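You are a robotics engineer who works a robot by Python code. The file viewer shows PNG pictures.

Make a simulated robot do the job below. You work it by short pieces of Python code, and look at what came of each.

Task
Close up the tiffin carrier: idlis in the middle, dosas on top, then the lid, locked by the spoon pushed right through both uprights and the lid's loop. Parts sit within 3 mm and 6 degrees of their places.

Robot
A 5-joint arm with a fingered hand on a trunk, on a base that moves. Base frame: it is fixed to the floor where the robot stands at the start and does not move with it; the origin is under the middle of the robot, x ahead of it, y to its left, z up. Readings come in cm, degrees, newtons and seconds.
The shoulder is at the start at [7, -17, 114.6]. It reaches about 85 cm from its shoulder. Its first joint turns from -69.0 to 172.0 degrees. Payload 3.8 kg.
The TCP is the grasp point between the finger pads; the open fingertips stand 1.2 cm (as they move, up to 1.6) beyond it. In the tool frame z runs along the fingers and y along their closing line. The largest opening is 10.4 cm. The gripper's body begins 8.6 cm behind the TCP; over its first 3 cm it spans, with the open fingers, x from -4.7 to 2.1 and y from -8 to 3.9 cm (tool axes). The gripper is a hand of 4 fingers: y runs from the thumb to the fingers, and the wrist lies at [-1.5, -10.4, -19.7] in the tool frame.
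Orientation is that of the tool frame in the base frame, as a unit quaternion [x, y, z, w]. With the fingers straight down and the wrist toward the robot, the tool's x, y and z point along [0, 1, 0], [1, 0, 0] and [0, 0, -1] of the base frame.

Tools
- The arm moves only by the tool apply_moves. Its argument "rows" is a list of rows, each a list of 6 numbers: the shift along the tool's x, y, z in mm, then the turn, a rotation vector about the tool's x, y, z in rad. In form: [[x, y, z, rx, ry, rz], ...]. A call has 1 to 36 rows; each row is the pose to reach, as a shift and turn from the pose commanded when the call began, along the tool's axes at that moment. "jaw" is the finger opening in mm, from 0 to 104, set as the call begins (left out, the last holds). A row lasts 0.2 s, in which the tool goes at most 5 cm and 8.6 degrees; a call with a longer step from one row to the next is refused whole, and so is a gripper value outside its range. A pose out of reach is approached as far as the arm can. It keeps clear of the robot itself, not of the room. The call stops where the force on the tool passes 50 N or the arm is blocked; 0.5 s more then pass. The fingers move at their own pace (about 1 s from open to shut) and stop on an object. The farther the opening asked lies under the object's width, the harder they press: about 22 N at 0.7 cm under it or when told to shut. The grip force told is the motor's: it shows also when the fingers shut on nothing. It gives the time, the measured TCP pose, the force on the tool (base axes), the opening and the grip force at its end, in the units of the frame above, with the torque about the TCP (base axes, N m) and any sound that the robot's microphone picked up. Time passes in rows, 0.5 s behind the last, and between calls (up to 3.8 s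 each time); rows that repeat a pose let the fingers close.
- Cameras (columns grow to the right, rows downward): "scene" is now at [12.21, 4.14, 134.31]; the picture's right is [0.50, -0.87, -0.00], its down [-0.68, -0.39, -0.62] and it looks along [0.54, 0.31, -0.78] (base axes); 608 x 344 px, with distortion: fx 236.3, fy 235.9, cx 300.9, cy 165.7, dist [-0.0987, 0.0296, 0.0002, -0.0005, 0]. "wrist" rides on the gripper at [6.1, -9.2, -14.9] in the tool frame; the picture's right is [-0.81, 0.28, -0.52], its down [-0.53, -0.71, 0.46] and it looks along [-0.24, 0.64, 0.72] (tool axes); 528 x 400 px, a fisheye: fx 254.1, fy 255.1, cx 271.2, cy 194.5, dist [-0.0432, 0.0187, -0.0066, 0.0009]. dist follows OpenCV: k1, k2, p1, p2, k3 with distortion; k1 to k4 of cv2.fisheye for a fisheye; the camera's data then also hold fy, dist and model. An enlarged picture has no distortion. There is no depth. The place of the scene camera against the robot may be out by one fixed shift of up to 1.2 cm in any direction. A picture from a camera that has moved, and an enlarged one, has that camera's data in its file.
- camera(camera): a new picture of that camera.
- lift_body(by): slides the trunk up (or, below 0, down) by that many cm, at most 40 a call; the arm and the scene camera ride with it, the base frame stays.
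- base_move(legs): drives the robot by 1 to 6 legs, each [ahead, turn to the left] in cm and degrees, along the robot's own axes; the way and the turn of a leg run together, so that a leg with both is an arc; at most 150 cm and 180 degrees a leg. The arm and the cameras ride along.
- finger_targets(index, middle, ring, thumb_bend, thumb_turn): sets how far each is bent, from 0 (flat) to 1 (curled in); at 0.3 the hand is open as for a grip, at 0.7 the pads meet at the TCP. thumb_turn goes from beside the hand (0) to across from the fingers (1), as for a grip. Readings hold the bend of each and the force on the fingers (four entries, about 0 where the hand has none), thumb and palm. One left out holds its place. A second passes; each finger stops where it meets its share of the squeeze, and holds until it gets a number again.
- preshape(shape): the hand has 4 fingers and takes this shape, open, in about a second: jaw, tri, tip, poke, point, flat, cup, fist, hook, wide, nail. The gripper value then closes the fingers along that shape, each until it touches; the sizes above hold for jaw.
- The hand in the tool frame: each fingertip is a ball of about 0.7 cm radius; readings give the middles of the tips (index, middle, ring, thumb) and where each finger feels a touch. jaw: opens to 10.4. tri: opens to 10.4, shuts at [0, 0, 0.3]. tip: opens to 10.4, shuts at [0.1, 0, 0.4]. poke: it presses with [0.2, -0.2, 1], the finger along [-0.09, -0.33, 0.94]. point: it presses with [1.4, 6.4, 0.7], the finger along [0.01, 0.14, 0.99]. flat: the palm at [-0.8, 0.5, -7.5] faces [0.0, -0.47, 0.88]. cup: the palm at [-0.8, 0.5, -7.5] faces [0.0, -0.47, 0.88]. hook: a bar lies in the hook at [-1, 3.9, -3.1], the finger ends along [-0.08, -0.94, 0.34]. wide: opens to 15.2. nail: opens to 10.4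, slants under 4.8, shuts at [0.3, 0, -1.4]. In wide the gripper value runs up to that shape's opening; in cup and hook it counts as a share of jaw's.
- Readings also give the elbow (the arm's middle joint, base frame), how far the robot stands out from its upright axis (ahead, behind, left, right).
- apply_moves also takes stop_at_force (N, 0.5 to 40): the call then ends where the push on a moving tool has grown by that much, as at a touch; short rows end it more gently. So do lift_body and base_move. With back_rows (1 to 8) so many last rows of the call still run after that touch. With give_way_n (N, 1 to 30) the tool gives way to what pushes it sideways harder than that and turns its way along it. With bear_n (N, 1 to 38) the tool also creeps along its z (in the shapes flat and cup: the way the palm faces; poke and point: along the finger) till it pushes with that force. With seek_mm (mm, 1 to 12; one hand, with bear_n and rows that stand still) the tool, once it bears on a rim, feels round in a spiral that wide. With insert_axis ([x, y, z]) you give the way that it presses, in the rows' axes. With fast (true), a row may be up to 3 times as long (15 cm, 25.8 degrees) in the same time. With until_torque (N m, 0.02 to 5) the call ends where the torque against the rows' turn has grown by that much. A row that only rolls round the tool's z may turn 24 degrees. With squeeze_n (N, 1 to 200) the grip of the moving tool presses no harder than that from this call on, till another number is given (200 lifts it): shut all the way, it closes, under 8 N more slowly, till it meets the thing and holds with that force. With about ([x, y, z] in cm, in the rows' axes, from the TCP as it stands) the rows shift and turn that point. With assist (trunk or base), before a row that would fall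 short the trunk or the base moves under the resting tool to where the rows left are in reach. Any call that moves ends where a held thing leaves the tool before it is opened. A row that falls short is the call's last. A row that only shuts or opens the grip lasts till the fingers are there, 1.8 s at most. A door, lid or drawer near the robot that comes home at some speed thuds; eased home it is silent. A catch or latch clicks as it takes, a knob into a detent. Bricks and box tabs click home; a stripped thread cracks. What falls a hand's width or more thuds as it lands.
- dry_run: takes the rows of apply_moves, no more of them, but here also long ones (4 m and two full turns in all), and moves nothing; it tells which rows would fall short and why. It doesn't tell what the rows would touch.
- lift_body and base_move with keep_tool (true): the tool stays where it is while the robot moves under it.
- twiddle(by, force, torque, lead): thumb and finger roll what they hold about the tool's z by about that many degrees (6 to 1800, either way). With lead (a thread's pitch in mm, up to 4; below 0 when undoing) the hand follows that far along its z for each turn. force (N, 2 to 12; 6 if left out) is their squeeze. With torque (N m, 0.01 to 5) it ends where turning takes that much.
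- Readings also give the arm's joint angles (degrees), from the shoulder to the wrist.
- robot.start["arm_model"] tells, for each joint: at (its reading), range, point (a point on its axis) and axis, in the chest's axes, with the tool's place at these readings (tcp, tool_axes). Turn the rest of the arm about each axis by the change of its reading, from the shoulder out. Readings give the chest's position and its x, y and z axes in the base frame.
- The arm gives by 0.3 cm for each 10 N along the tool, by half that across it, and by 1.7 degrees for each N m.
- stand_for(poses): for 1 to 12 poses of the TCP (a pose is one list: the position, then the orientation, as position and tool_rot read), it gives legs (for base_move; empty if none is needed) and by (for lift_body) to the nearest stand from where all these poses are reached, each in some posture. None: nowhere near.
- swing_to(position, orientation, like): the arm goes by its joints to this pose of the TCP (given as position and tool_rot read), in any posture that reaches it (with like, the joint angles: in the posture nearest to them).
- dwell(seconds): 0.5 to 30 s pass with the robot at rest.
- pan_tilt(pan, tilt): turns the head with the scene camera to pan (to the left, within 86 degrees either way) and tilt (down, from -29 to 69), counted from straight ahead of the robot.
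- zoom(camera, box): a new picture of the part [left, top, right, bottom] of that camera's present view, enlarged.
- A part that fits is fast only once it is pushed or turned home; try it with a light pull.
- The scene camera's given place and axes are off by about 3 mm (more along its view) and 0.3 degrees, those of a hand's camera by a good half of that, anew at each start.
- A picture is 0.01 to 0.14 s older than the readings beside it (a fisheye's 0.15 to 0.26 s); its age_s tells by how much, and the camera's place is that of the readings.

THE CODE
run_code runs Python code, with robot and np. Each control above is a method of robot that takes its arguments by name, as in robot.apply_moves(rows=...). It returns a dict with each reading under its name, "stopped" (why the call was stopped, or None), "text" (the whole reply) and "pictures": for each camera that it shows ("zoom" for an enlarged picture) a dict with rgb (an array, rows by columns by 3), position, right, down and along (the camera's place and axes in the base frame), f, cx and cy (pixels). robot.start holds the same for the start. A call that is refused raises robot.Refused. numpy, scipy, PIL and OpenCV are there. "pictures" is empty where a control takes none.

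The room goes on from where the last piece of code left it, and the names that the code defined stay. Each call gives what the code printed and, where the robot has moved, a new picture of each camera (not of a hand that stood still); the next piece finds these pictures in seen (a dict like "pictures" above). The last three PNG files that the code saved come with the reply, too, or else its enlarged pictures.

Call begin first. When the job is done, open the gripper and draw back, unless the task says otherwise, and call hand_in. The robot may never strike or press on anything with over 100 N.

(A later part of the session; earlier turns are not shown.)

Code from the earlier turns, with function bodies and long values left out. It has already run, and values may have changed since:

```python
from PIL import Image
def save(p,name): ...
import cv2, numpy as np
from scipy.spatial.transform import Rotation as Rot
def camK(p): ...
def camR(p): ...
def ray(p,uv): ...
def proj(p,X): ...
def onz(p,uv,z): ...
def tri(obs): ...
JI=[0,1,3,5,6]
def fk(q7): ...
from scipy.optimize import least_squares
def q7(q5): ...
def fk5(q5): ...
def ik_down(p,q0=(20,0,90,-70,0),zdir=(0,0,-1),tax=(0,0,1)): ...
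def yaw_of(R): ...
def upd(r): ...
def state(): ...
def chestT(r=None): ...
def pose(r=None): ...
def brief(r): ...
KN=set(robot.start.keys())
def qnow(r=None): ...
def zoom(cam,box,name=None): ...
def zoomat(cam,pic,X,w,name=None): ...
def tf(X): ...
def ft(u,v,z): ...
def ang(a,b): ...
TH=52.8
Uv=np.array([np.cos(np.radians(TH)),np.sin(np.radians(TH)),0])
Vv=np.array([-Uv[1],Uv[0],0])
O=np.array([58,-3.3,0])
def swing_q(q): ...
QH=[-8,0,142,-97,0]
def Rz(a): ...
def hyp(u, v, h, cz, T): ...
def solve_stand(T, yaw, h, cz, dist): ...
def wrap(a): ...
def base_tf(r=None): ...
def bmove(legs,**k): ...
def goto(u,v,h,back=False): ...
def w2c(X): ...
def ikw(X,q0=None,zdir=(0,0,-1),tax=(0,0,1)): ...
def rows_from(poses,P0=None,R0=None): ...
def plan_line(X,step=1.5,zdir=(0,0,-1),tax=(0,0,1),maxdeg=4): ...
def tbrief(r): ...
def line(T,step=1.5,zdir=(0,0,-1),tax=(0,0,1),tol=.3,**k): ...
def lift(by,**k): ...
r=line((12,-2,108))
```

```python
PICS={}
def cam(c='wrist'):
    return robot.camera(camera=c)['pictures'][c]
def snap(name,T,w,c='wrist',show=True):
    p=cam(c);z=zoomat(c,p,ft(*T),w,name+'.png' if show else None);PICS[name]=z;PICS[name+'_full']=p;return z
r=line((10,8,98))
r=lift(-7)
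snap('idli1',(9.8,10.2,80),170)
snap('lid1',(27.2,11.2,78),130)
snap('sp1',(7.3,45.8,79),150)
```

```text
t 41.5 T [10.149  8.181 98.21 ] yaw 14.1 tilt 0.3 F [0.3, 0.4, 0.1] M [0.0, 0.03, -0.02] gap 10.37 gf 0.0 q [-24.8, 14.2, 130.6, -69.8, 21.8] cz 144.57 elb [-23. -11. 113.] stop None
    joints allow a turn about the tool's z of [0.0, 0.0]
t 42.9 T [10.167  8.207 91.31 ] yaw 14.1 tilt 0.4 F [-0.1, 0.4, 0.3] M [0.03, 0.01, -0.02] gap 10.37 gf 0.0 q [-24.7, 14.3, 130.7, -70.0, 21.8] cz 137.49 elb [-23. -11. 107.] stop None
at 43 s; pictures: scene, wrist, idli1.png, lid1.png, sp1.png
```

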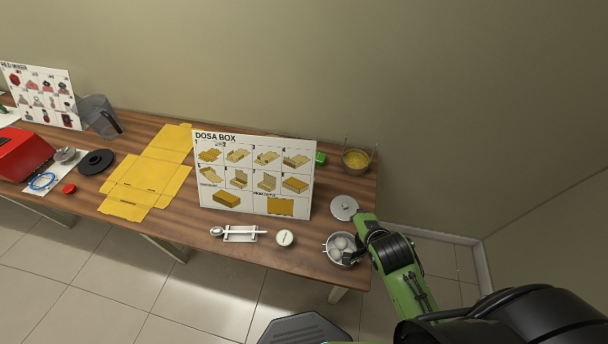

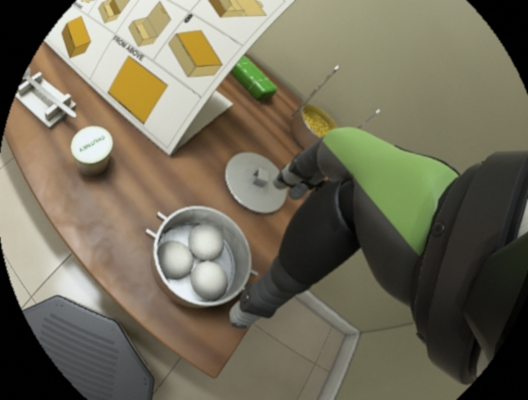

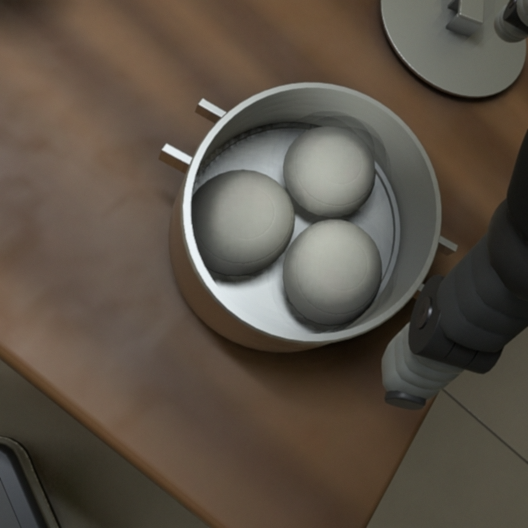

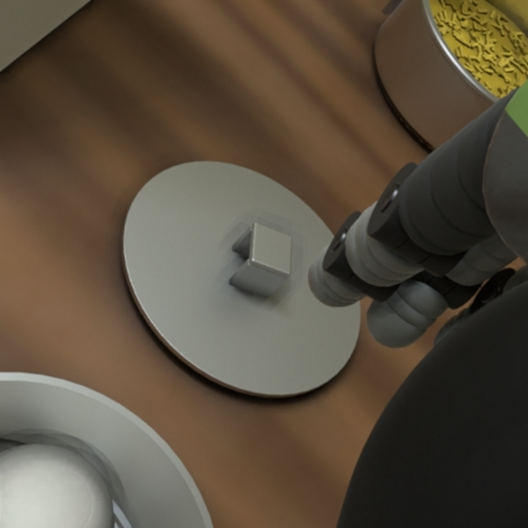

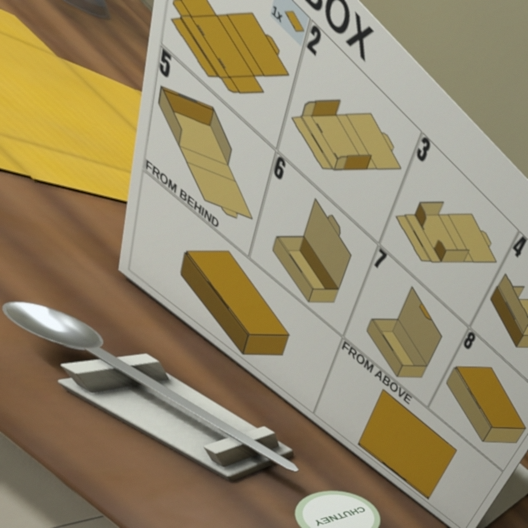

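```python
r=line((20,-3,90))
snap('idli2',(9.8,10.2,80),170)
snap('lid2',(27.2,11.2,78),130)
snap('car2',(48.4,10.2,86),130)
```

```text
t 45.9 T [19.91  -3.091 89.96 ] yaw -18.3 tilt 0.1 F [0.2, 0.7, -0.4] M [0.0, 0.05, 0.03] gap 10.37 gf 0.0 q [-16.3, 33.1, 115.9, -76.1, 60.3] cz 137.49 elb [-13. -18. 109.] stop None
    joints allow a turn about the tool's z of [0.0, 0.0]
at 46 s; pictures: scene, wrist, idli2.png, lid2.png, car2.png
```

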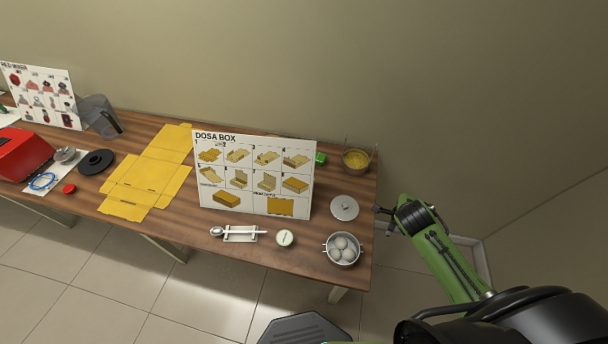

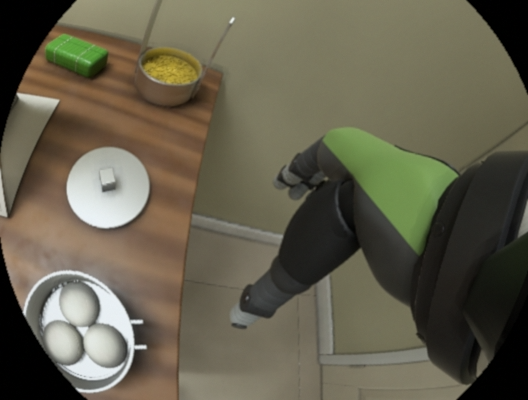

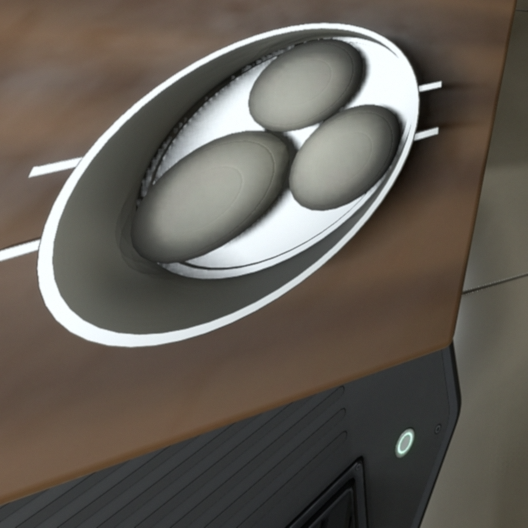

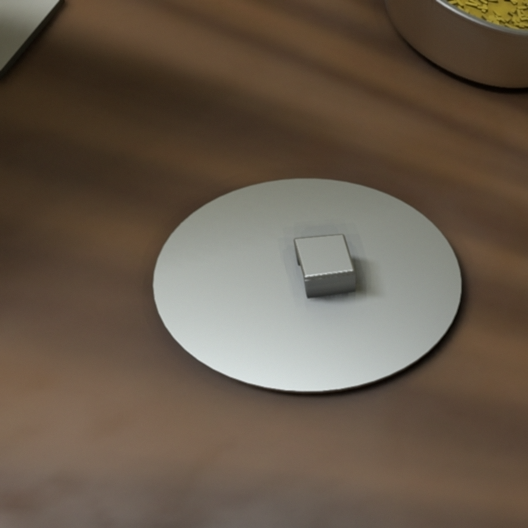

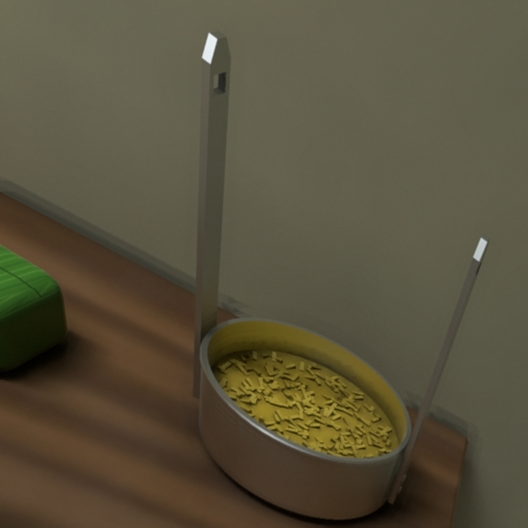

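```python
r=line((22,-3,98))
r=line((42,-4,98))
snap('car3',(48.4,10.2,86),190)
snap('upR3',(47.8,4.5,92),60)
snap('upL3',(49.1,16,92),60)
snap('lid3',(27.2,11.2,78),130,show=False)
```

```text
t 47.6 T [22.289 -2.968 97.98 ] yaw -34.6 tilt 0.1 F [0.6, 0.1, 0.0] M [-0.01, 0.04, -0.05] gap 10.37 gf 0.0 q [-4.4, 33.9, 122.2, -101.1, 67.9] cz 137.49 elb [ -8. -16. 109.] stop None
    joints allow a turn about the tool's z of [0.0, 0.0]
t 51.4 T [41.664 -4.08  97.86 ] yaw -30.5 tilt 0.4 F [0.2, -0.7, 0.9] M [-0.02, -0.01, 0.01] gap 10.37 gf 0.1 q [27.2, 30.1, 76.3, -80.4, 47.7] cz 137.49 elb [  5.  -8. 113.] stop None
    joints allow a turn about the tool's z of [0.0, 0.0]
at 51 s; pictures: scene, wrist, car3.png, upR3.png, upL3.png
```

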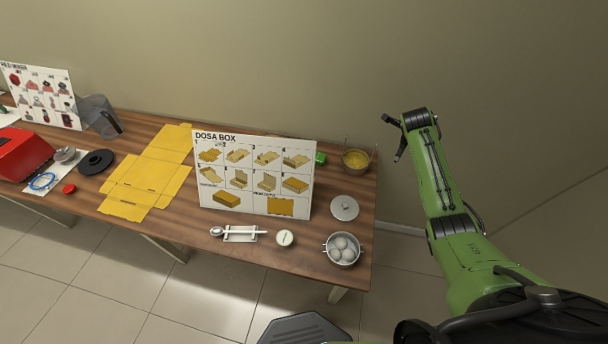

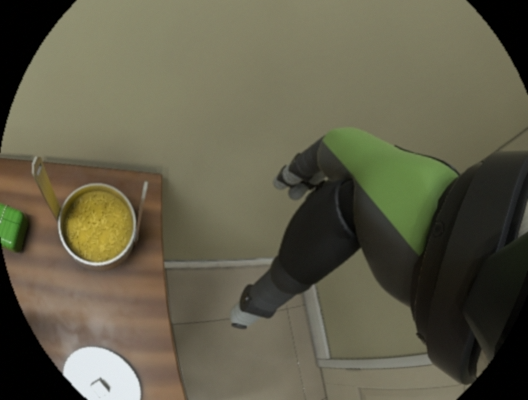

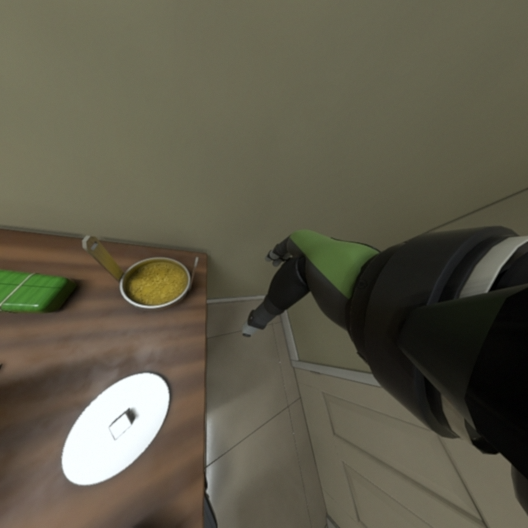

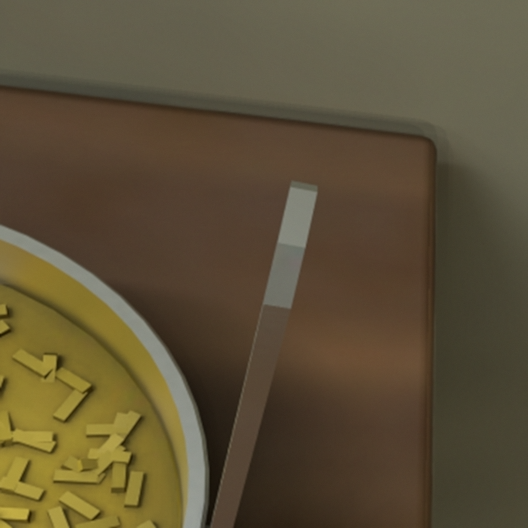

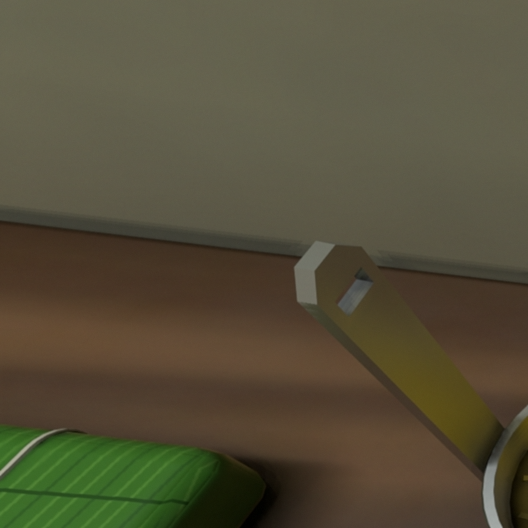

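```python
def T3(obs):
    X,res=tri([(PICS[n] if isinstance(n,str) else n,uv) for n,uv in obs]);t=tf(X);print(t,[list(r) for r in res]);return t
a=T3([('car2',(484.5,239.5)),('upR3',(290.5,245))])
b=T3([('car2',(477.5,260)),('upR3',(277,306.5))])
c=T3([('car2',(213.5,34.5)),('upL3',(304,269.5))])
d=T3([('car2',(206,60.5)),('upL3',(307,303.5))])
print(ang(a,c),ang(b,d),np.linalg.norm(a-c))
print('lid top corners')
for o in ([('lid1',(255,222)),('lid2',(294,238))],[('lid1',(292,236)),('lid2',(344,234))],[('lid1',(289,274)),('lid2',(354,272))],[('lid1',(250,260)),('lid2',(303,277))]): T3(o)
print('idli lugs tips')
for o in ([('idli1',(200,102)),('idli2',(31,171))],[('idli1',(457,246)),('idli2',(441,84))]): T3(o)
def ortho(p,org,e1,e2,w,h,ppc=40,name=None,grid=1.0,gain=1.0):
    # org,e1(right),e2(up) in table frame; w,h in cm
    org=np.array(org,float);e1=np.array(e1,float);e2=np.array(e2,float)
    W,H=int(w*ppc),int(h*ppc)
    xs=(np.arange(W)-W/2)/ppc;ys=-(np.arange(H)-H/2)/ppc
    G=org+xs[None,:,None]*e1+ys[:,None,None]*e2
    G=G.reshape(-1,3);X=O+G[:,:1]*Uv+G[:,1:2]*Vv+G[:,2:]*np.array([0,0,1.])
    uv=proj(p,X).reshape(H,W,2).astype(np.float32)
    im=cv2.remap(p['rgb'],uv[...,0],uv[...,1],cv2.INTER_CUBIC)
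    if gain!=1: im=np.clip(im.astype(float)*gain,0,255).astype(np.uint8)
    if grid:
        ov=im.copy()
        for g in np.arange(-np.floor(w/2/grid),np.floor(w/2/grid)+1)*grid:
            x=int(round(W/2+g*ppc));cv2.line(ov,(x,0),(x,H),(255,0,0) if abs(g)<1e-6 else (0,255,255),1)
        for g in np.arange(-np.floor(h/2/grid),np.floor(h/2/grid)+1)*grid:
            y=int(round(H/2-g*ppc));cv2.line(ov,(0,y),(W,y),(255,0,0) if abs(g)<1e-6 else (0,255,255),1)
        im=cv2.addWeighted(im,.7,ov,.3,0)
    if name: Image.fromarray(im).save(name)
    return im
def top(p,c,w=16,ppc=35,**k):
    return ortho(PICS[p] if isinstance(p,str) else p,c,(0,-1,0),(1,0,0),w,w,ppc,**k)
def savecat(ims,name,ax=1): Image.fromarray(np.concatenate(ims,ax)).save(name)
savecat([top('idli1',(9.8,10.2,81.6)),top('idli2',(9.8,10.2,81.6))],'a.png')
savecat([top('lid1',(27.2,11.2,77.2)),top('lid2',(27.2,11.2,77.2))],'b.png')
savecat([top('car2',(48.4,10.2,81.6)),top('car3_full',(48.4,10.2,81.6))],'c.png')
```

```text
[47.464  4.544 93.16 ] [[np.float64(-0.0), np.float64(-0.1)], [np.float64(0.2), np.float64(-0.0)]]
[46.994  4.565 92.443] [[np.float64(-0.4), np.float64(-0.3)], [np.float64(2.0), np.float64(0.1)]]
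[48.707 15.851 93.157] [[np.float64(2.1), np.float64(2.3)], [np.float64(-5.7), np.float64(-0.9)]]
[48.257 15.935 92.406] [[np.float64(2.2), np.float64(2.2)], [np.float64(-5.7), np.float64(-0.8)]]
83.72979099765686 83.65694426218197 11.375388405337153
lid top corners
[28.114 12.867 78.516] [[np.float64(-0.1), np.float64(-0.8)], [np.float64(0.7), np.float64(0.5)]]
[29.04  11.373 78.484] [[np.float64(0.0), np.float64(0.0)], [np.float64(-0.0), np.float64(-0.2)]]
[27.289 10.412 78.51 ] [[np.float64(0.1), np.float64(0.4)], [np.float64(-0.3), np.float64(-0.5)]]
[26.451 11.949 78.44 ] [[np.float64(-0.1), np.float64(-0.7)], [np.float64(0.6), np.float64(0.4)]]
idli lugs tips
[10.22  17.223 80.353] [[np.float64(-0.3), np.float64(-1.0)], [np.float64(1.4), np.float64(0.4)]]
[13.192  4.339 80.629] [[np.float64(0.4), np.float64(0.7)], [np.float64(-0.5), np.float64(-0.3)]]
at 51 s; pictures: a.png, b.png, c.png
```

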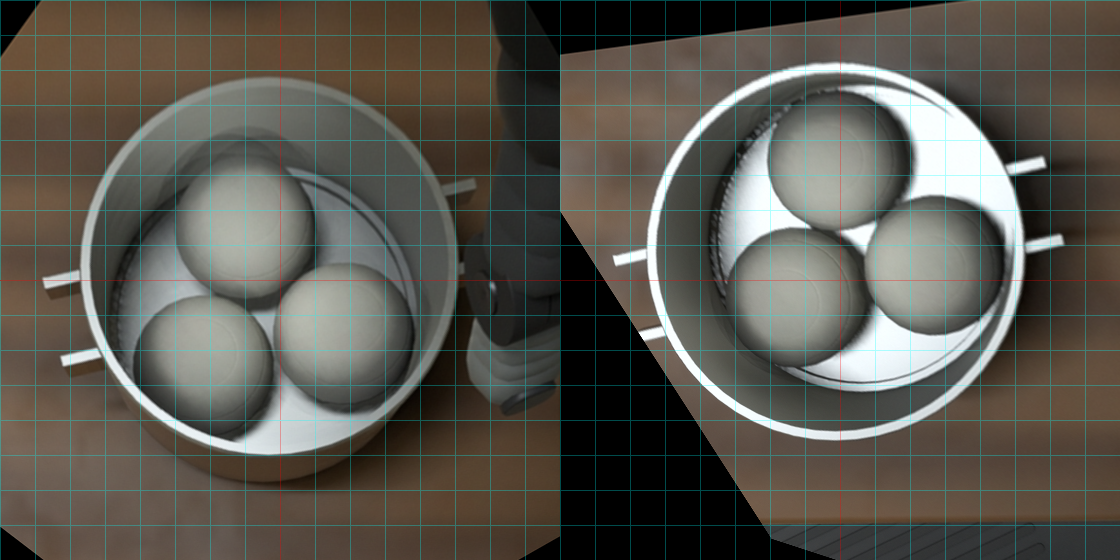

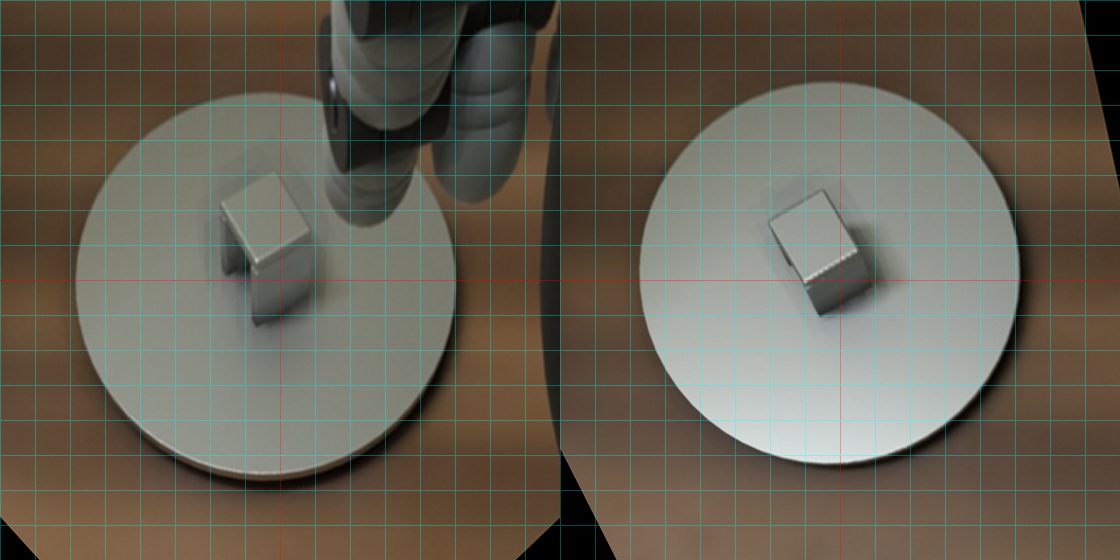

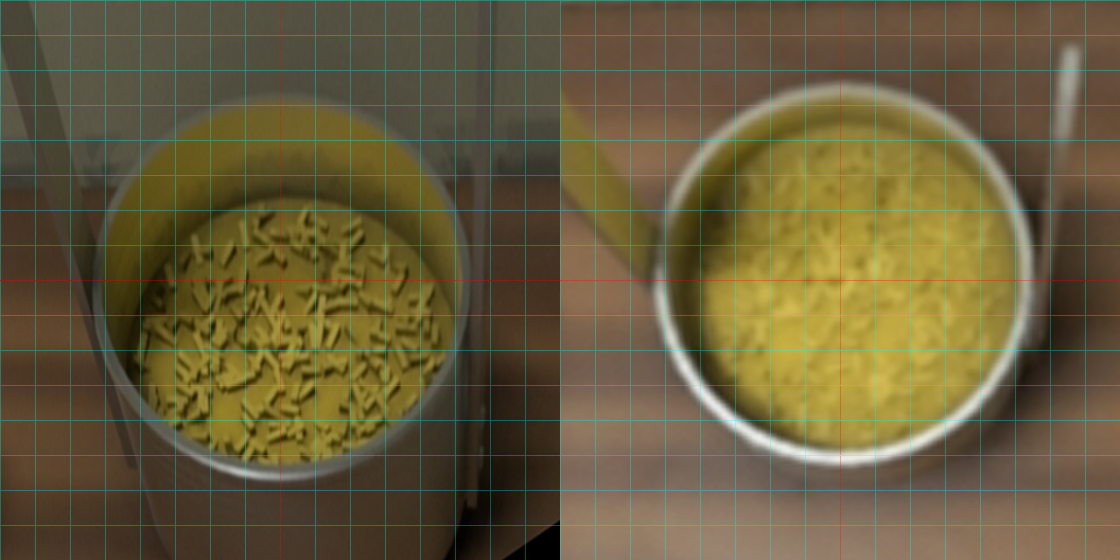

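```python
from scipy.ndimage import map_coordinates, gaussian_filter
def T2W(G):
    G=np.atleast_2d(np.array(G,float));return O+G[:,:1]*Uv+G[:,1:2]*Vv+G[:,2:]*np.array([0,0,1.])
def sample(p,G):
    uv=np.atleast_2d(proj(p,T2W(G)));g=p['rgb'].astype(float)
    H,W=g.shape[:2];ok=(uv[:,0]>1)&(uv[:,0]<W-2)&(uv[:,1]>1)&(uv[:,1]<H-2)
    return np.stack([map_coordinates(g[...,c],[uv[:,1],uv[:,0]],order=1) for c in range(3)],-1),ok
def fitcirc(p,c,r,win=.15,angs=None,sign=0,it=3,verbose=True):
    p=PICS[p] if isinstance(p,str) else p
    c=np.array(c,float);angs=np.radians(np.arange(0,360,3) if angs is None else angs)
    for k in range(it):
        rs=np.arange(-win,win+1e-6,.01)+r;pts=[]
        for a in angs:
            d=np.array([np.cos(a),np.sin(a),0]);v,ok=sample(p,c+rs[:,None]*d)
            if not ok.all(): continue
            g=np.gradient(gaussian_filter(v,(2,0)),axis=0)
            m=np.linalg.norm(g,axis=1) if sign==0 else sign*g.sum(1)
            i=np.argmax(m)
            if 0<i<len(rs)-1 and m[i]>1: pts.append((c+rs[i]*d)[:2])
        pts=np.array(pts)
        s=least_squares(lambda x:np.hypot(*(pts-x[:2]).T)-x[2],[c[0],c[1],r],loss='cauchy',f_scale=.02)
        c[:2]=s.x[:2];r=s.x[2]
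    if verbose: print('circ',c,'D %.3f'%(2*r),'n',len(pts),'mad %.3f'%np.median(abs(s.fun)))
    return p,c,r
def tricirc(fits):
    X,res=tri([(p,proj(p,T2W(c))) for p,c,r in fits]);t=tf(X)
    Ds=[2*r*(p['position'][2]-t[2])/(p['position'][2]-c[2]) for p,c,r in fits]
    print('centre',t,'D',np.round(Ds,3),[np.round(r,1).tolist() for r in res]);return t
f1=[fitcirc('idli1',(10.186,10.5,81.6),5.41,sign=-1),fitcirc('idli2',(10.614,10.3,81.6),5.41,sign=-1)];tricirc(f1)
f2=[fitcirc('lid1',(27.1,11.6,77.2),5.42),fitcirc('lid2',(27.4,11.5,77.2),5.42)];tricirc(f2)
f3=[fitcirc('car2',(48.15,10.17,81.6),5.42),fitcirc('car3_full',(48.55,10.05,81.6),5.42,sign=-1)];tricirc(f3)
print('table corner',T3([('car2',(467,432)),('upR3',(436,140))]))
ax=np.radians(83.7);eA=np.array([np.cos(ax),np.sin(ax),0]);eB=np.array([np.sin(ax),-np.cos(ax),0])
savecat([ortho(PICS[n],(48.95,15.7,91.5),eB,(0,0,1),4,5,120,grid=.5) for n in ('car2','upL3')],'a.png')
```

```text
circ [10.213 10.516 81.6  ] D 10.782 n 120 mad 0.010
circ [10.625 10.341 81.6  ] D 10.773 n 120 mad 0.000
centre [10.543 10.486 80.855] D [11.111 11.119] [[-0.1, -0.2], [0.2, 0.1]]
circ [27.103 11.628 77.2  ] D 10.871 n 116 mad 0.010
circ [27.415 11.514 77.2  ] D 10.869 n 120 mad 0.010
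centre [27.755 11.64  76.536] D [11.121 11.13 ] [[-0.1, -0.5], [0.4, 0.2]]
circ [48.074 10.19  81.6  ] D 10.763 n 120 mad 0.022
circ [48.587 10.114 81.6  ] D 10.849 n 120 mad 0.015
centre [48.753 10.224 81.153] D [10.97  11.005] [[1.0, 0.5], [-0.4, -0.0]]
[59.126  0.624 77.278] [[np.float64(1.6), np.float64(0.5)], [np.float64(-5.9), np.float64(-0.4)]]
table corner [59.126  0.624 77.278]
at 51 s; pictures: a.png
```

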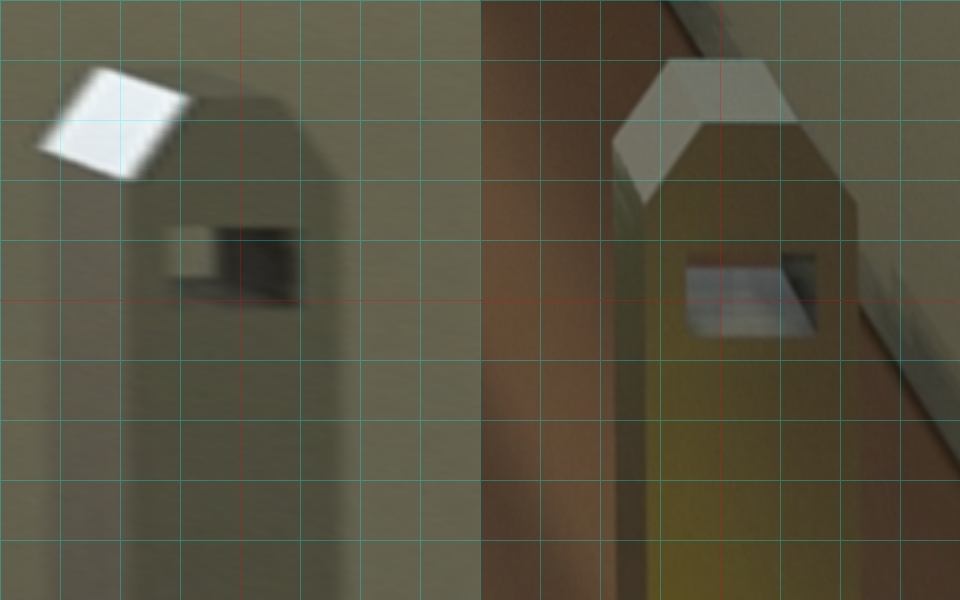

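```python
CAL=[]
def zd(pitch,az=0,side=0):
    # tool z leaning forward (toward table-frame azimuth az) by pitch, and to the left by side
    a=np.radians(az);f=Uv*np.cos(a)+Vv*np.sin(a);l=np.cross([0,0,1],f)
    z=np.array([0,0,-1.])+np.tan(np.radians(pitch))*f+np.tan(np.radians(side))*l
    return z/np.linalg.norm(z)
def grab():
    r=upd(robot.dwell(seconds=0.5));p=cam('wrist');CAL.append((p,pose(r)));return p
grab()
seq=[((30,5,100),zd(0)),((22,10,96),zd(20,20)),((12,14,94),zd(0)),((5,20,92),zd(0)),((2,24,98),zd(20,40)),((8,12,100),zd(-15,20)),((18,2,98),zd(0,0,20)),((20,6,94),zd(0,0,-15)),((20,-2,92),zd(25,0)),((28,4,92),zd(0))]
for T,z in seq:
    try:
        line(T,zdir=z,step=2);grab()
    except RuntimeError as e: print(T,e)
ims=[cv2.resize(p['rgb'],(352,267)) for p,_ in CAL]
while len(ims)%4: ims.append(ims[0]*0)
savecat([np.concatenate(ims[i:i+4],1) for i in range(0,len(ims),4)],'a.png',0)
```

```text
t 54.0 T [ 30.146   4.992 100.09 ] yaw -14.1 tilt 0.1 F [0.4, 0.2, -0.5] M [-0.02, 0.02, 0.02] gap 10.37 gf 0.1 q [11.9, 23.9, 110.2, -93.6, 40.8] cz 137.5 elb [ -3.  -8. 108.] stop None
    joints allow a turn about the tool's z of [0.0, 0.0]
t 57.0 T [22.022 10.137 96.01 ] yaw 16.3 tilt 20.1 F [-0.5, -0.5, -0.1] M [-0.06, 0.01, -0.03] gap 10.37 gf 0.0 q [-15.1, 21.0, 122.6, -51.9, 25.9] cz 137.49 elb [-17. -13. 106.] stop None
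    joints allow a turn about the tool's z of [0.0, 0.0]
t 59.0 T [12.045 13.788 94.16 ] yaw 21.6 tilt 0.3 F [-0.9, 0.0, -0.4] M [0.01, -0.01, -0.01] gap 10.37 gf 0.1 q [-14.8, 4.3, 130.9, -78.9, 6.6] cz 137.49 elb [-21.  -4. 104.] stop None
    joints allow a turn about the tool's z of [0.0, 0.0]
t 60.9 T [ 7.423 17.825 92.9  ] yaw 32.4 tilt 0.3 F [-1.1, 0.2, -1.3] M [-0.03, -0.02, -0.02] gap 10.37 gf 0.0 q [-19.3, -7.3, 131.6, -75.6, -11.2] cz 137.49 elb [-26.   1. 105.] stop None
    out of reach, approached as far as the arm can row 4 (row 4: the arm would meet the robot's body; short by 1.6 cm and 3.0 degrees)
    joints allow a turn about the tool's z of [0.0, 0.0]
(2, 24, 98) IK err 5.03 q [-32.423 -23.    137.453 -51.995 -14.353]
t 63.0 T [  7.871  11.926 100.05 ] yaw 17.1 tilt 14.9 F [0.0, 0.4, 0.7] M [0.01, -0.02, 0.0] gap 10.37 gf 0.1 q [-4.8, 4.3, 141.0, -114.4, 9.5] cz 137.51 elb [-16.  -1. 104.] stop None
    joints allow a turn about the tool's z of [0.0, 0.0]
(18, 2, 98) IK err 2.26 q [  -1.644   22.932  125.977 -115.      92.912]
t 65.6 T [20.367  6.081 93.99 ] yaw 18.9 tilt 14.9 F [-0.9, -1.1, 0.4] M [0.0, -0.01, -0.01] gap 10.37 gf 0.0 q [-4.1, 18.0, 120.2, -86.0, 7.8] cz 137.51 elb [-12.  -8. 105.] stop None
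    joints allow a turn about the tool's z of [0.0, 0.0]
t 68.6 T [19.788 -1.954 91.77 ] yaw 45.5 tilt 24.9 F [0.5, 0.3, 0.6] M [-0.01, 0.04, 0.01] gap 10.37 gf 0.1 q [-34.9, 49.8, 113.2, -19.5, 28.3] cz 137.59 elb [-15. -27. 118.] stop None
    joints allow a turn about the tool's z of [0.0, 0.0]
t 72.5 T [28.217  4.043 91.82 ] yaw -9.8 tilt 0.1 F [0.3, 0.4, -1.3] M [0.04, -0.02, 0.02] gap 10.37 gf 0.1 q [2.9, 23.0, 104.2, -77.5, 40.6] cz 137.51 elb [ -7.  -9. 107.] stop None
    joints allow a turn about the tool's z of [0.0, 0.0]
at 73 s; pictures: scene, wrist, a.png
```

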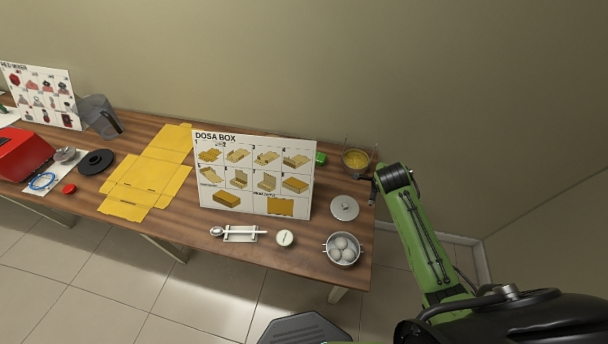

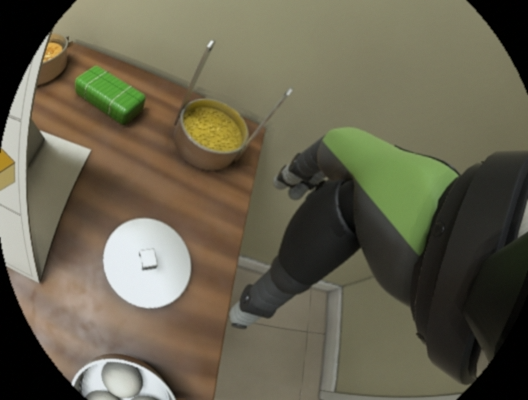

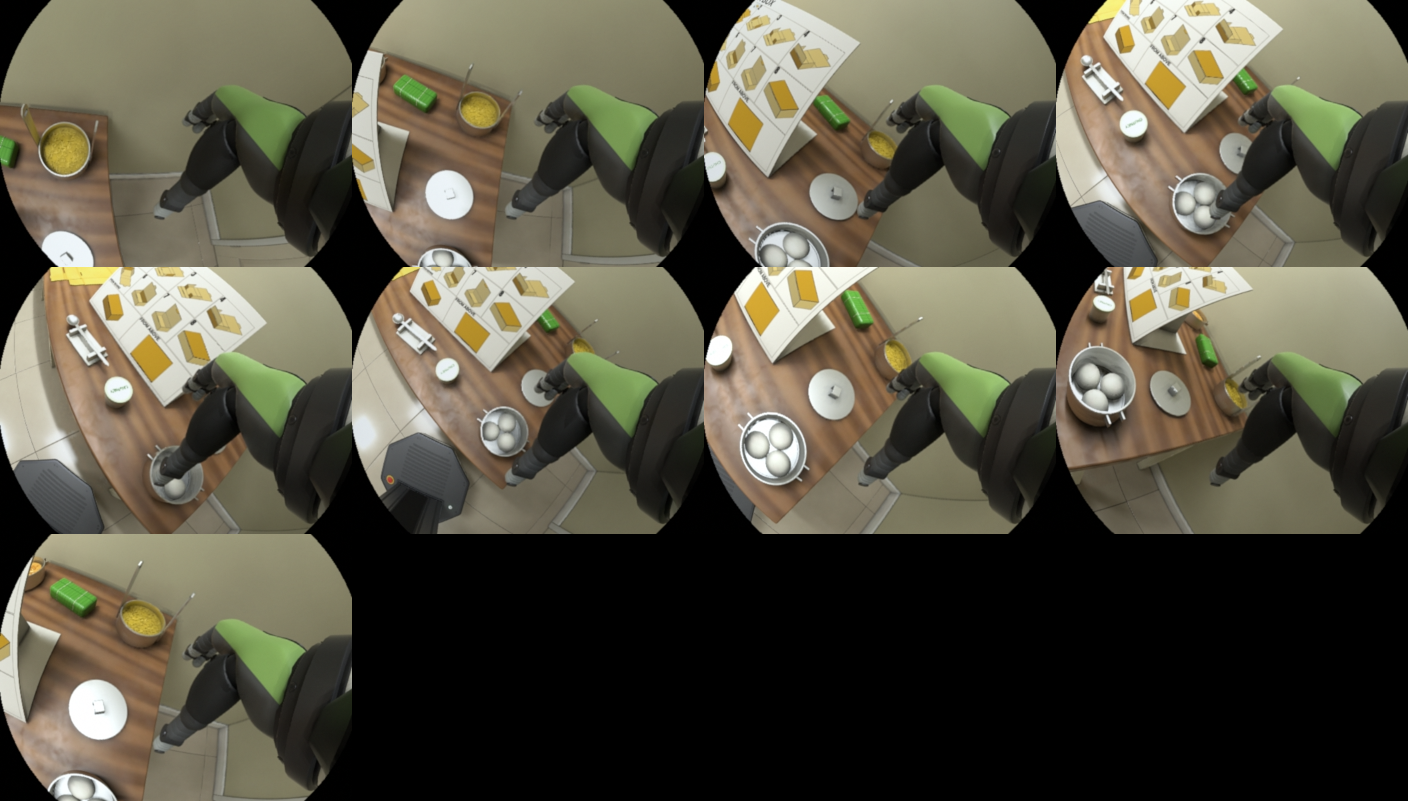

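```python
views=[p for p,_ in CAL]+[PICS['idli1_full'],PICS['idli2_full']]
# hand mask (fixed in the picture)
mask=np.ones((400,528),np.uint8)
cv2.fillPoly(mask,[np.array([(222,330),(232,290),(275,245),(285,205),(268,190),(275,165),(320,125),(350,120),(460,160),(528,140),(528,400),(440,400),(400,305),(355,260),(270,325),(240,335)])],0)
yy,xx=np.mgrid[:400,:528];mask[np.hypot(xx-271,yy-194.5)>262]=0
def edgepts(p,c,r,win,sign=0):
    pts=[];rs=np.arange(-win,win+1e-6,.02)+r
    for a in np.radians(np.arange(0,360,4)):
        d=np.array([np.cos(a),np.sin(a),0]);G=np.array(c)+rs[:,None]*d;v,ok=sample(p,G)
        if not ok.all(): continue
        uv=proj(p,T2W(G[[0,-1]])).astype(int)
        if not mask[uv[:,1],uv[:,0]].all(): continue
        g=np.gradient(gaussian_filter(v,(2,0)),axis=0);m=-g[:,2]
        i=np.argmax(m)
        if 1<i<len(rs)-2 and m[i]>1.5: pts.append(proj(p,T2W(G[i])))
    return np.array(pts)
CIR=[((10.54,10.49,80.86),5.55),((27.75,11.64,76.54),5.56),((48.75,10.22,81.0),5.52)]
OBS=[]
for i,p in enumerate(views):
    for j,(c,r) in enumerate(CIR):
        e=edgepts(p,c,r,.4)
        if len(e)>35: OBS.append((i,j,e))
print([(i,j,len(e)) for i,j,e in OBS])
# card features
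A_=np.array([19.46,22.9,76.6]);B_=np.array([14.05,65.48,76.6]);C_=np.array([33.78,24.99,103.16])
e1=(A_-B_)/np.linalg.norm(A_-B_);e2=C_-A_;e2-=e1*(e2@e1);e2/=np.linalg.norm(e2);org=(A_+B_)/2+e2*15
ppc=12
orth=[ortho(p,org,e1,e2,46,32,ppc,grid=0) for p in views]
savecat([np.concatenate([orth[i] for i in (2,3,4)],1),np.concatenate([orth[i] for i in (5,6,9)],1)],'a.png',0)
```

```text
[(0, 1, 40), (0, 2, 88), (1, 1, 90), (1, 2, 59), (2, 0, 45), (2, 1, 74), (3, 0, 68), (3, 1, 39), (4, 0, 49), (5, 0, 72), (5, 1, 48), (6, 0, 90), (6, 1, 90), (7, 0, 89), (7, 1, 88), (8, 1, 90), (8, 2, 56), (9, 0, 75), (9, 1, 69), (10, 0, 56), (10, 1, 90)]
at 73 s; pictures: a.png
```

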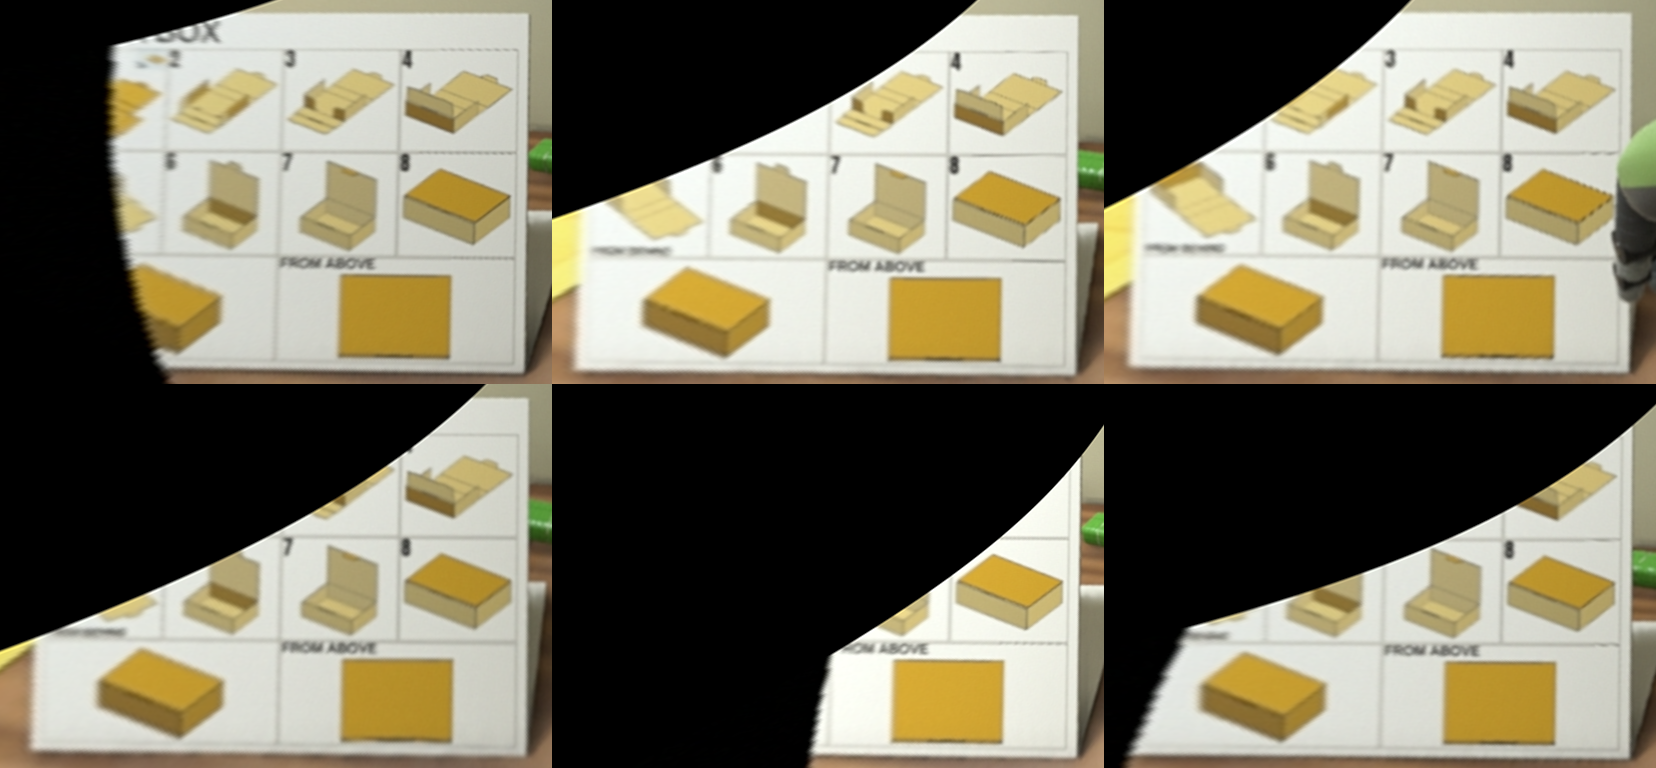

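```python
ref=cv2.cvtColor(orth[4],cv2.COLOR_RGB2GRAY)
feats=[(338,276),(450,276),(450,355),(338,355),(403,198),(441,170),(506,196),(470,243),(283,165),(402,165),(330,220),(330,175),(215,215),(225,175),(95,310),(215,300),(170,350),(440,120),(480,85),(402,60),(330,105),(330,265)]
TR=[]
Hh,Wh=ref.shape
def o2w(x,y): return T2W(org+(x-Wh/2)/ppc*e1-(y-Hh/2)/ppc*e2)[0]
for (x,y) in feats:
    t=orth[4][y-18:y+19,x-18:x+19];tr=[]
    if (t.max(2)<5).any(): continue
    for i,im in enumerate(orth):
        if y-28<0 or y+29>Hh: continue
        s=im[y-28:y+29,x-28:x+29]
        if (s.max(2)<8).any(): continue
        uv=proj(views[i],o2w(x,y))
        if not(5<uv[0]<520 and 5<uv[1]<395) or not mask[int(uv[1]),int(uv[0])]: continue
        m=cv2.matchTemplate(s,t,cv2.TM_CCOEFF_NORMED);_,mv,_,(a,b)=cv2.minMaxLoc(m)
        if mv<.9 or a in(0,20) or b in(0,20): continue
        da=.5*(m[b,a-1]-m[b,a+1])/(m[b,a-1]-2*m[b,a]+m[b,a+1]);db=.5*(m[b-1,a]-m[b+1,a])/(m[b-1,a]-2*m[b,a]+m[b+1,a])
        tr.append((i,proj(views[i],o2w(x+a+da-10,y+b+db-10))))
    if len(tr)>=3: TR.append((o2w(x,y),tr))
print(len(TR),[len(t) for _,t in TR])
def corr(p,m):
    R=Rot.from_matrix(camR(p)).as_matrix();R2=R@Rot.from_rotvec(m[3:6],degrees=True).as_matrix()
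    q=dict(p);q['position']=p['position']+R@m[:3];q['right'],q['down'],q['along']=R2.T;return q
nv=len(views)
def resid(x,per=True):
    m=x[:6];cs=x[6:18].reshape(3,4);pts=x[18:18+3*len(TR)].reshape(-1,3);dv=x[18+3*len(TR):].reshape(nv,6)
    V=[corr(p,m+d) for p,d in zip(views,dv)];out=[m[:3]/.2,m[3:]/.2,(dv[:,:3]/.03).ravel(),(dv[:,3:]/.05).ravel()]
    for i,j,e in OBS:
        X=tf(onz(V[i],e,cs[j,2]));out.append((np.hypot(*(X[:,:2]-cs[j,:2]).T)-cs[j,3])/.06)
    for X,(_,tr) in zip(pts,TR):
        for i,uv in tr: out.append((proj(V[i],X)-uv)/.3)
    return np.concatenate(out)
x0=np.r_[np.zeros(6),np.array([list(c)+[r] for c,r in CIR]).ravel(),np.array([X for X,_ in TR]).ravel(),np.zeros(6*nv)]
s=least_squares(resid,x0,loss='soft_l1',max_nfev=25)
cov=np.linalg.inv(s.jac.T@s.jac)
print('mount',s.x[:6],'+-',np.sqrt(np.diag(cov))[:6]);print(s.x[6:18].reshape(3,4));print(s.x[-6*nv:].reshape(nv,6));print(np.median(abs(s.fun)),np.median(abs(resid(x0))))
```

```text
19 [6, 7, 7, 7, 6, 6, 7, 3, 5, 6, 5, 3, 3, 3, 6, 5, 5, 5, 6]
mount [ 0.094  0.237  0.108 -0.332 -0.469 -0.001] +- [0.094 0.073 0.081 0.078 0.078 0.079]
[[10.22  10.429 81.042  5.503]
 [27.18  11.628 76.55   5.498]
 [48.663 10.317 80.581  5.598]]
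[[ 0.059 -0.017  0.004  0.033  0.043  0.002]
 [-0.04  -0.014  0.003 -0.003 -0.064  0.026]
 [-0.032  0.029  0.002 -0.111 -0.002 -0.093]
 [ 0.095 -0.007  0.047  0.004  0.171  0.057]
 [ 0.006  0.003  0.052 -0.002  0.016 -0.005]
 [-0.     0.025 -0.109  0.04   0.017 -0.03 ]
 [-0.022  0.021 -0.083 -0.002 -0.006 -0.071]
 [ 0.041 -0.064 -0.039  0.035 -0.074  0.227]
 [-0.045  0.044  0.012 -0.048 -0.105 -0.025]
 [ 0.081 -0.092 -0.014  0.047 -0.005  0.038]
 [-0.033  0.008  0.04  -0.28   0.016 -0.003]]
0.2922958250837068 1.6886912532439347
at 73 s; pictures: none, as the robot has not moved
```

```python
OBS=[o for o in OBS if o[1]!=2]
def resid(x):
    m=x[:6];cs=x[6:18].reshape(3,4);pts=x[18:18+3*len(TR)].reshape(-1,3);dv=x[18+3*len(TR):].reshape(nv,6)
    V=[corr(p,m+d) for p,d in zip(views,dv)];out=[m[:3]/.17,m[3:]/.18,(dv[:,:3]/.06).ravel(),(dv[:,3:]/.12).ravel(),cs[2]-np.array([48.7,10.2,81,5.5])]
    for i,j,e in OBS:
        X=tf(onz(V[i],e,cs[j,2]));out.append((np.hypot(*(X[:,:2]-cs[j,:2]).T)-cs[j,3])/.08)
    for X,(_,tr) in zip(pts,TR):
        for i,uv in tr: out.append((proj(V[i],X)-uv)/.3)
    return np.concatenate(out)
s=least_squares(resid,s.x,max_nfev=25)
cov=np.linalg.inv(s.jac.T@s.jac)
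print('mount',s.x[:6],'+-',np.sqrt(np.diag(cov))[:6]);print(s.x[6:18].reshape(3,4));print(s.x[-6*nv:].reshape(nv,6));print(np.median(abs(s.fun)))
MW=s.x[:6].copy()
PC={k:corr(v,MW) for k,v in PICS.items()}
a=T3([(PC['car2'],(484.5,239.5)),(PC['upR3'],(290.5,245))])
c=T3([(PC['car2'],(213.5,34.5)),(PC['upL3'],(304,269.5))])
print(ang(a,c),np.linalg.norm(a-c),(a+c)/2)
```

```text
mount [ 0.073  0.246  0.099 -0.327 -0.353  0.043] +- [0.106 0.071 0.085 0.086 0.085 0.09 ]
[[10.235 10.418 81.007  5.509]
 [27.224 11.601 76.515  5.507]
 [48.7   10.2   81.     5.5  ]]
[[ 0.027 -0.02   0.025  0.068  0.076 -0.017]
 [-0.024 -0.021 -0.019  0.022 -0.076  0.047]
 [-0.035  0.04   0.01  -0.109 -0.023 -0.125]
 [ 0.068  0.008  0.074  0.016  0.158  0.072]
 [-0.009  0.012  0.083  0.001 -0.009 -0.028]
 [-0.026  0.058 -0.089  0.084 -0.009 -0.015]
 [-0.034  0.022 -0.081 -0.008 -0.022 -0.106]
 [ 0.06  -0.054 -0.045 -0.014 -0.149  0.187]
 [-0.05   0.03   0.016 -0.062 -0.083 -0.01 ]
 [ 0.073 -0.071 -0.     0.064 -0.044  0.051]
 [-0.041  0.026  0.04  -0.207  0.025 -0.035]]
0.21883706150968574
[47.275  4.463 92.774] [[np.float64(-1.1), np.float64(-0.7)], [np.float64(5.1), np.float64(0.3)]]
[48.515 15.815 92.864] [[np.float64(-0.5), np.float64(-0.5)], [np.float64(1.3), np.float64(0.2)]]
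83.7673286284624 11.419408721267283 [47.895 10.139 92.819]
at 73 s; pictures: none, as the robot has not moved
```

```python
def snap(name,T,w,c='wrist',show=True):
    p=cam(c)
    if c=='wrist': p=corr(p,MW)
    z=zoomat(c,p,ft(*T),w,name+'.png' if show else None)
    if c=='wrist': z=corr(z,MW)
    z['tool']=pose();p['tool']=pose()
    PICS[name]=z;PICS[name+'_full']=p;return z
for k in PC: PICS[k]=PC[k]
def yaw_at(T,cz=None,base=None):
    C,CR=chestT();c=tf(C);h=np.degrees(np.arctan2(CR[1,0],CR[0,0]))-TH
    if base is not None: c=np.array([base[0],base[1],c[2]]);h=base[2]
    q,e,R,pts=ik_down(hyp(c[0],c[1],h,cz or c[2],T))
    return round(yaw_of(R)+h,1),round(e,2),q.round(0),round(pts[3][2]+(cz or c[2]),0)
for cz in (116,120,124,128,132,137.5):
    print(cz,'idli',yaw_at((10.23,10.42,79),cz),'\n     car hi',yaw_at((48.3,10.1,97),cz),'car lo',yaw_at((48.3,10.1,83.5),cz))
savecat([top('idli1',(10.23,10.42,80.4)),top('idli2',(10.23,10.42,80.4))],'a.png')
```

```text
116 idli (np.float64(14.5), np.float64(0.38), array([-14.,  10., 144., -94.,  17.]), np.float64(83.0)) 
     car hi (np.float64(-4.3), np.float64(0.0), array([ 59.,  19.,  67., -92.,  17.]), np.float64(102.0)) car lo (np.float64(-4.6), np.float64(0.0), array([ 47.,  18.,  61., -75.,  21.]), np.float64(96.0))
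120 idli (np.float64(16.0), np.float64(0.0), array([-19.,  10., 139., -84.,  16.]), np.float64(87.0)) 
     car hi (np.float64(-4.9), np.float64(0.0), array([ 55.,  19.,  67., -88.,  18.]), np.float64(104.0)) car lo (np.float64(-3.9), np.float64(0.0), array([ 46.,  18.,  57., -69.,  21.]), np.float64(99.0))
124 idli (np.float64(17.4), np.float64(0.0), array([-22.,   9., 132., -74.,  15.]), np.float64(92.0)) 
     car hi (np.float64(-5.1), np.float64(0.0), array([ 51.,  19.,  66., -83.,  20.]), np.float64(106.0)) car lo (np.float64(-3.0), np.float64(0.0), array([ 45.,  17.,  50., -61.,  20.]), np.float64(103.0))
128 idli (np.float64(18.4), np.float64(0.0), array([-23.,   9., 125., -65.,  13.]), np.float64(96.0)) 
     car hi (np.float64(-4.8), np.float64(0.0), array([ 48.,  18.,  63., -77.,  20.]), np.float64(109.0)) car lo (np.float64(-1.7), np.float64(0.0), array([ 45.,  16.,  41., -52.,  19.]), np.float64(107.0))
132 idli (np.float64(19.3), np.float64(0.0), array([-23.,   8., 117., -57.,  12.]), np.float64(100.0)) 
     car hi (np.float64(-4.2), np.float64(0.0), array([ 46.,  18.,  59., -71.,  21.]), np.float64(112.0)) car lo (np.float64(0.1), np.float64(0.0), array([ 50.,  16.,  23., -39.,  17.]), np.float64(113.0))
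137.5 idli (np.float64(20.1), np.float64(0.0), array([-22.,   6., 105., -46.,  10.]), np.float64(105.0)) 
     car hi (np.float64(-3.0), np.float64(0.0), array([ 45.,  17.,  50., -61.,  20.]), np.float64(117.0)) car lo (np.float64(1.7), np.float64(2.22), array([ 51.,  15.,  11., -26.,  15.]), np.float64(119.0))
at 73 s; pictures: a.png
```

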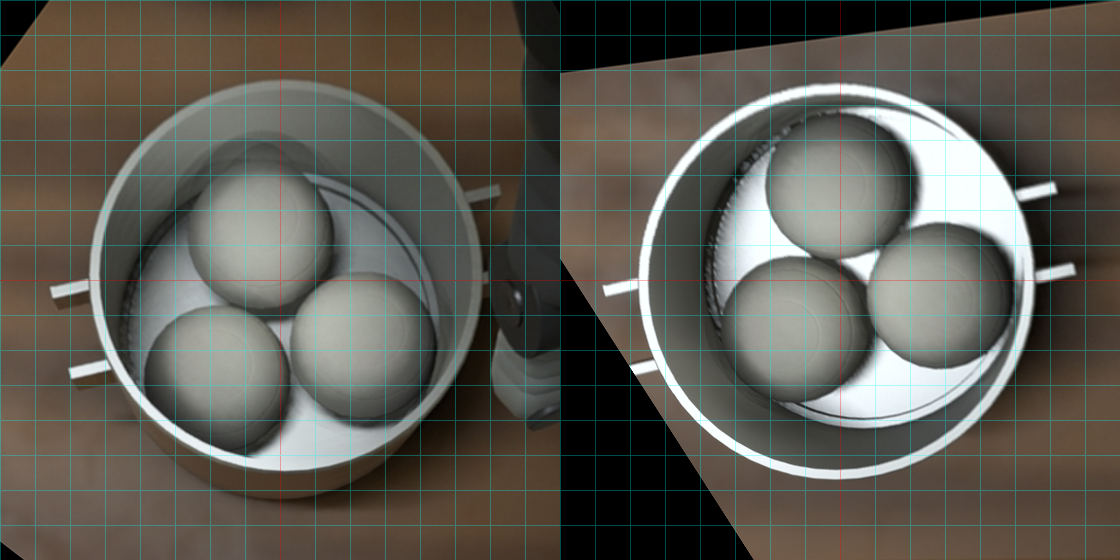

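```python
def dirv(yaw): a=np.radians(yaw);return np.array([np.cos(a),np.sin(a),0])
def leftv(yaw): return dirv(yaw+90)
r=upd(robot.preshape(shape='wide'));print(r['fingertips'],r['finger_gap'])
IDLI=np.array([10.23,10.42,81.0])
T=IDLI+0.3*leftv(16);T[2]=96
r=line(T,step=2,jaw=136);print(r['fingertips'])
r=lift(-11)
snap('g1',IDLI,200)
```

```text
[[0.61, 8.21, -1.44], [-1.05, 8.04, -1.1], [-2.85, 7.97, -1.27], [-0.02, -8.19, -1.41]] 14.91
t 76.9 T [ 9.965 10.904 95.96 ] yaw 17.1 tilt 0.0 F [-0.4, 0.9, -0.2] M [-0.01, 0.01, -0.02] gap 13.74 gf 0.1 q [-19.2, 9.3, 137.9, -82.3, 14.5] cz 137.52 elb [-22.  -8. 105.] stop None
    joints allow a turn about the tool's z of [0.0, 0.0]
[[0.6, 7.37, -0.64], [-1.13, 7.51, -0.61], [-2.78, 7.59, -0.98], [0.01, -7.55, -0.8]]
t 78.6 T [10.056 10.784 84.99 ] yaw 17.1 tilt 0.0 F [0.5, 0.3, -0.3] M [0.0, 0.0, 0.03] gap 13.74 gf 0.0 q [-19.2, 9.3, 138.3, -82.6, 14.5] cz 126.45 elb [-22.  -8.  94.] stop None
at 79 s; pictures: scene, wrist, g1.png
```

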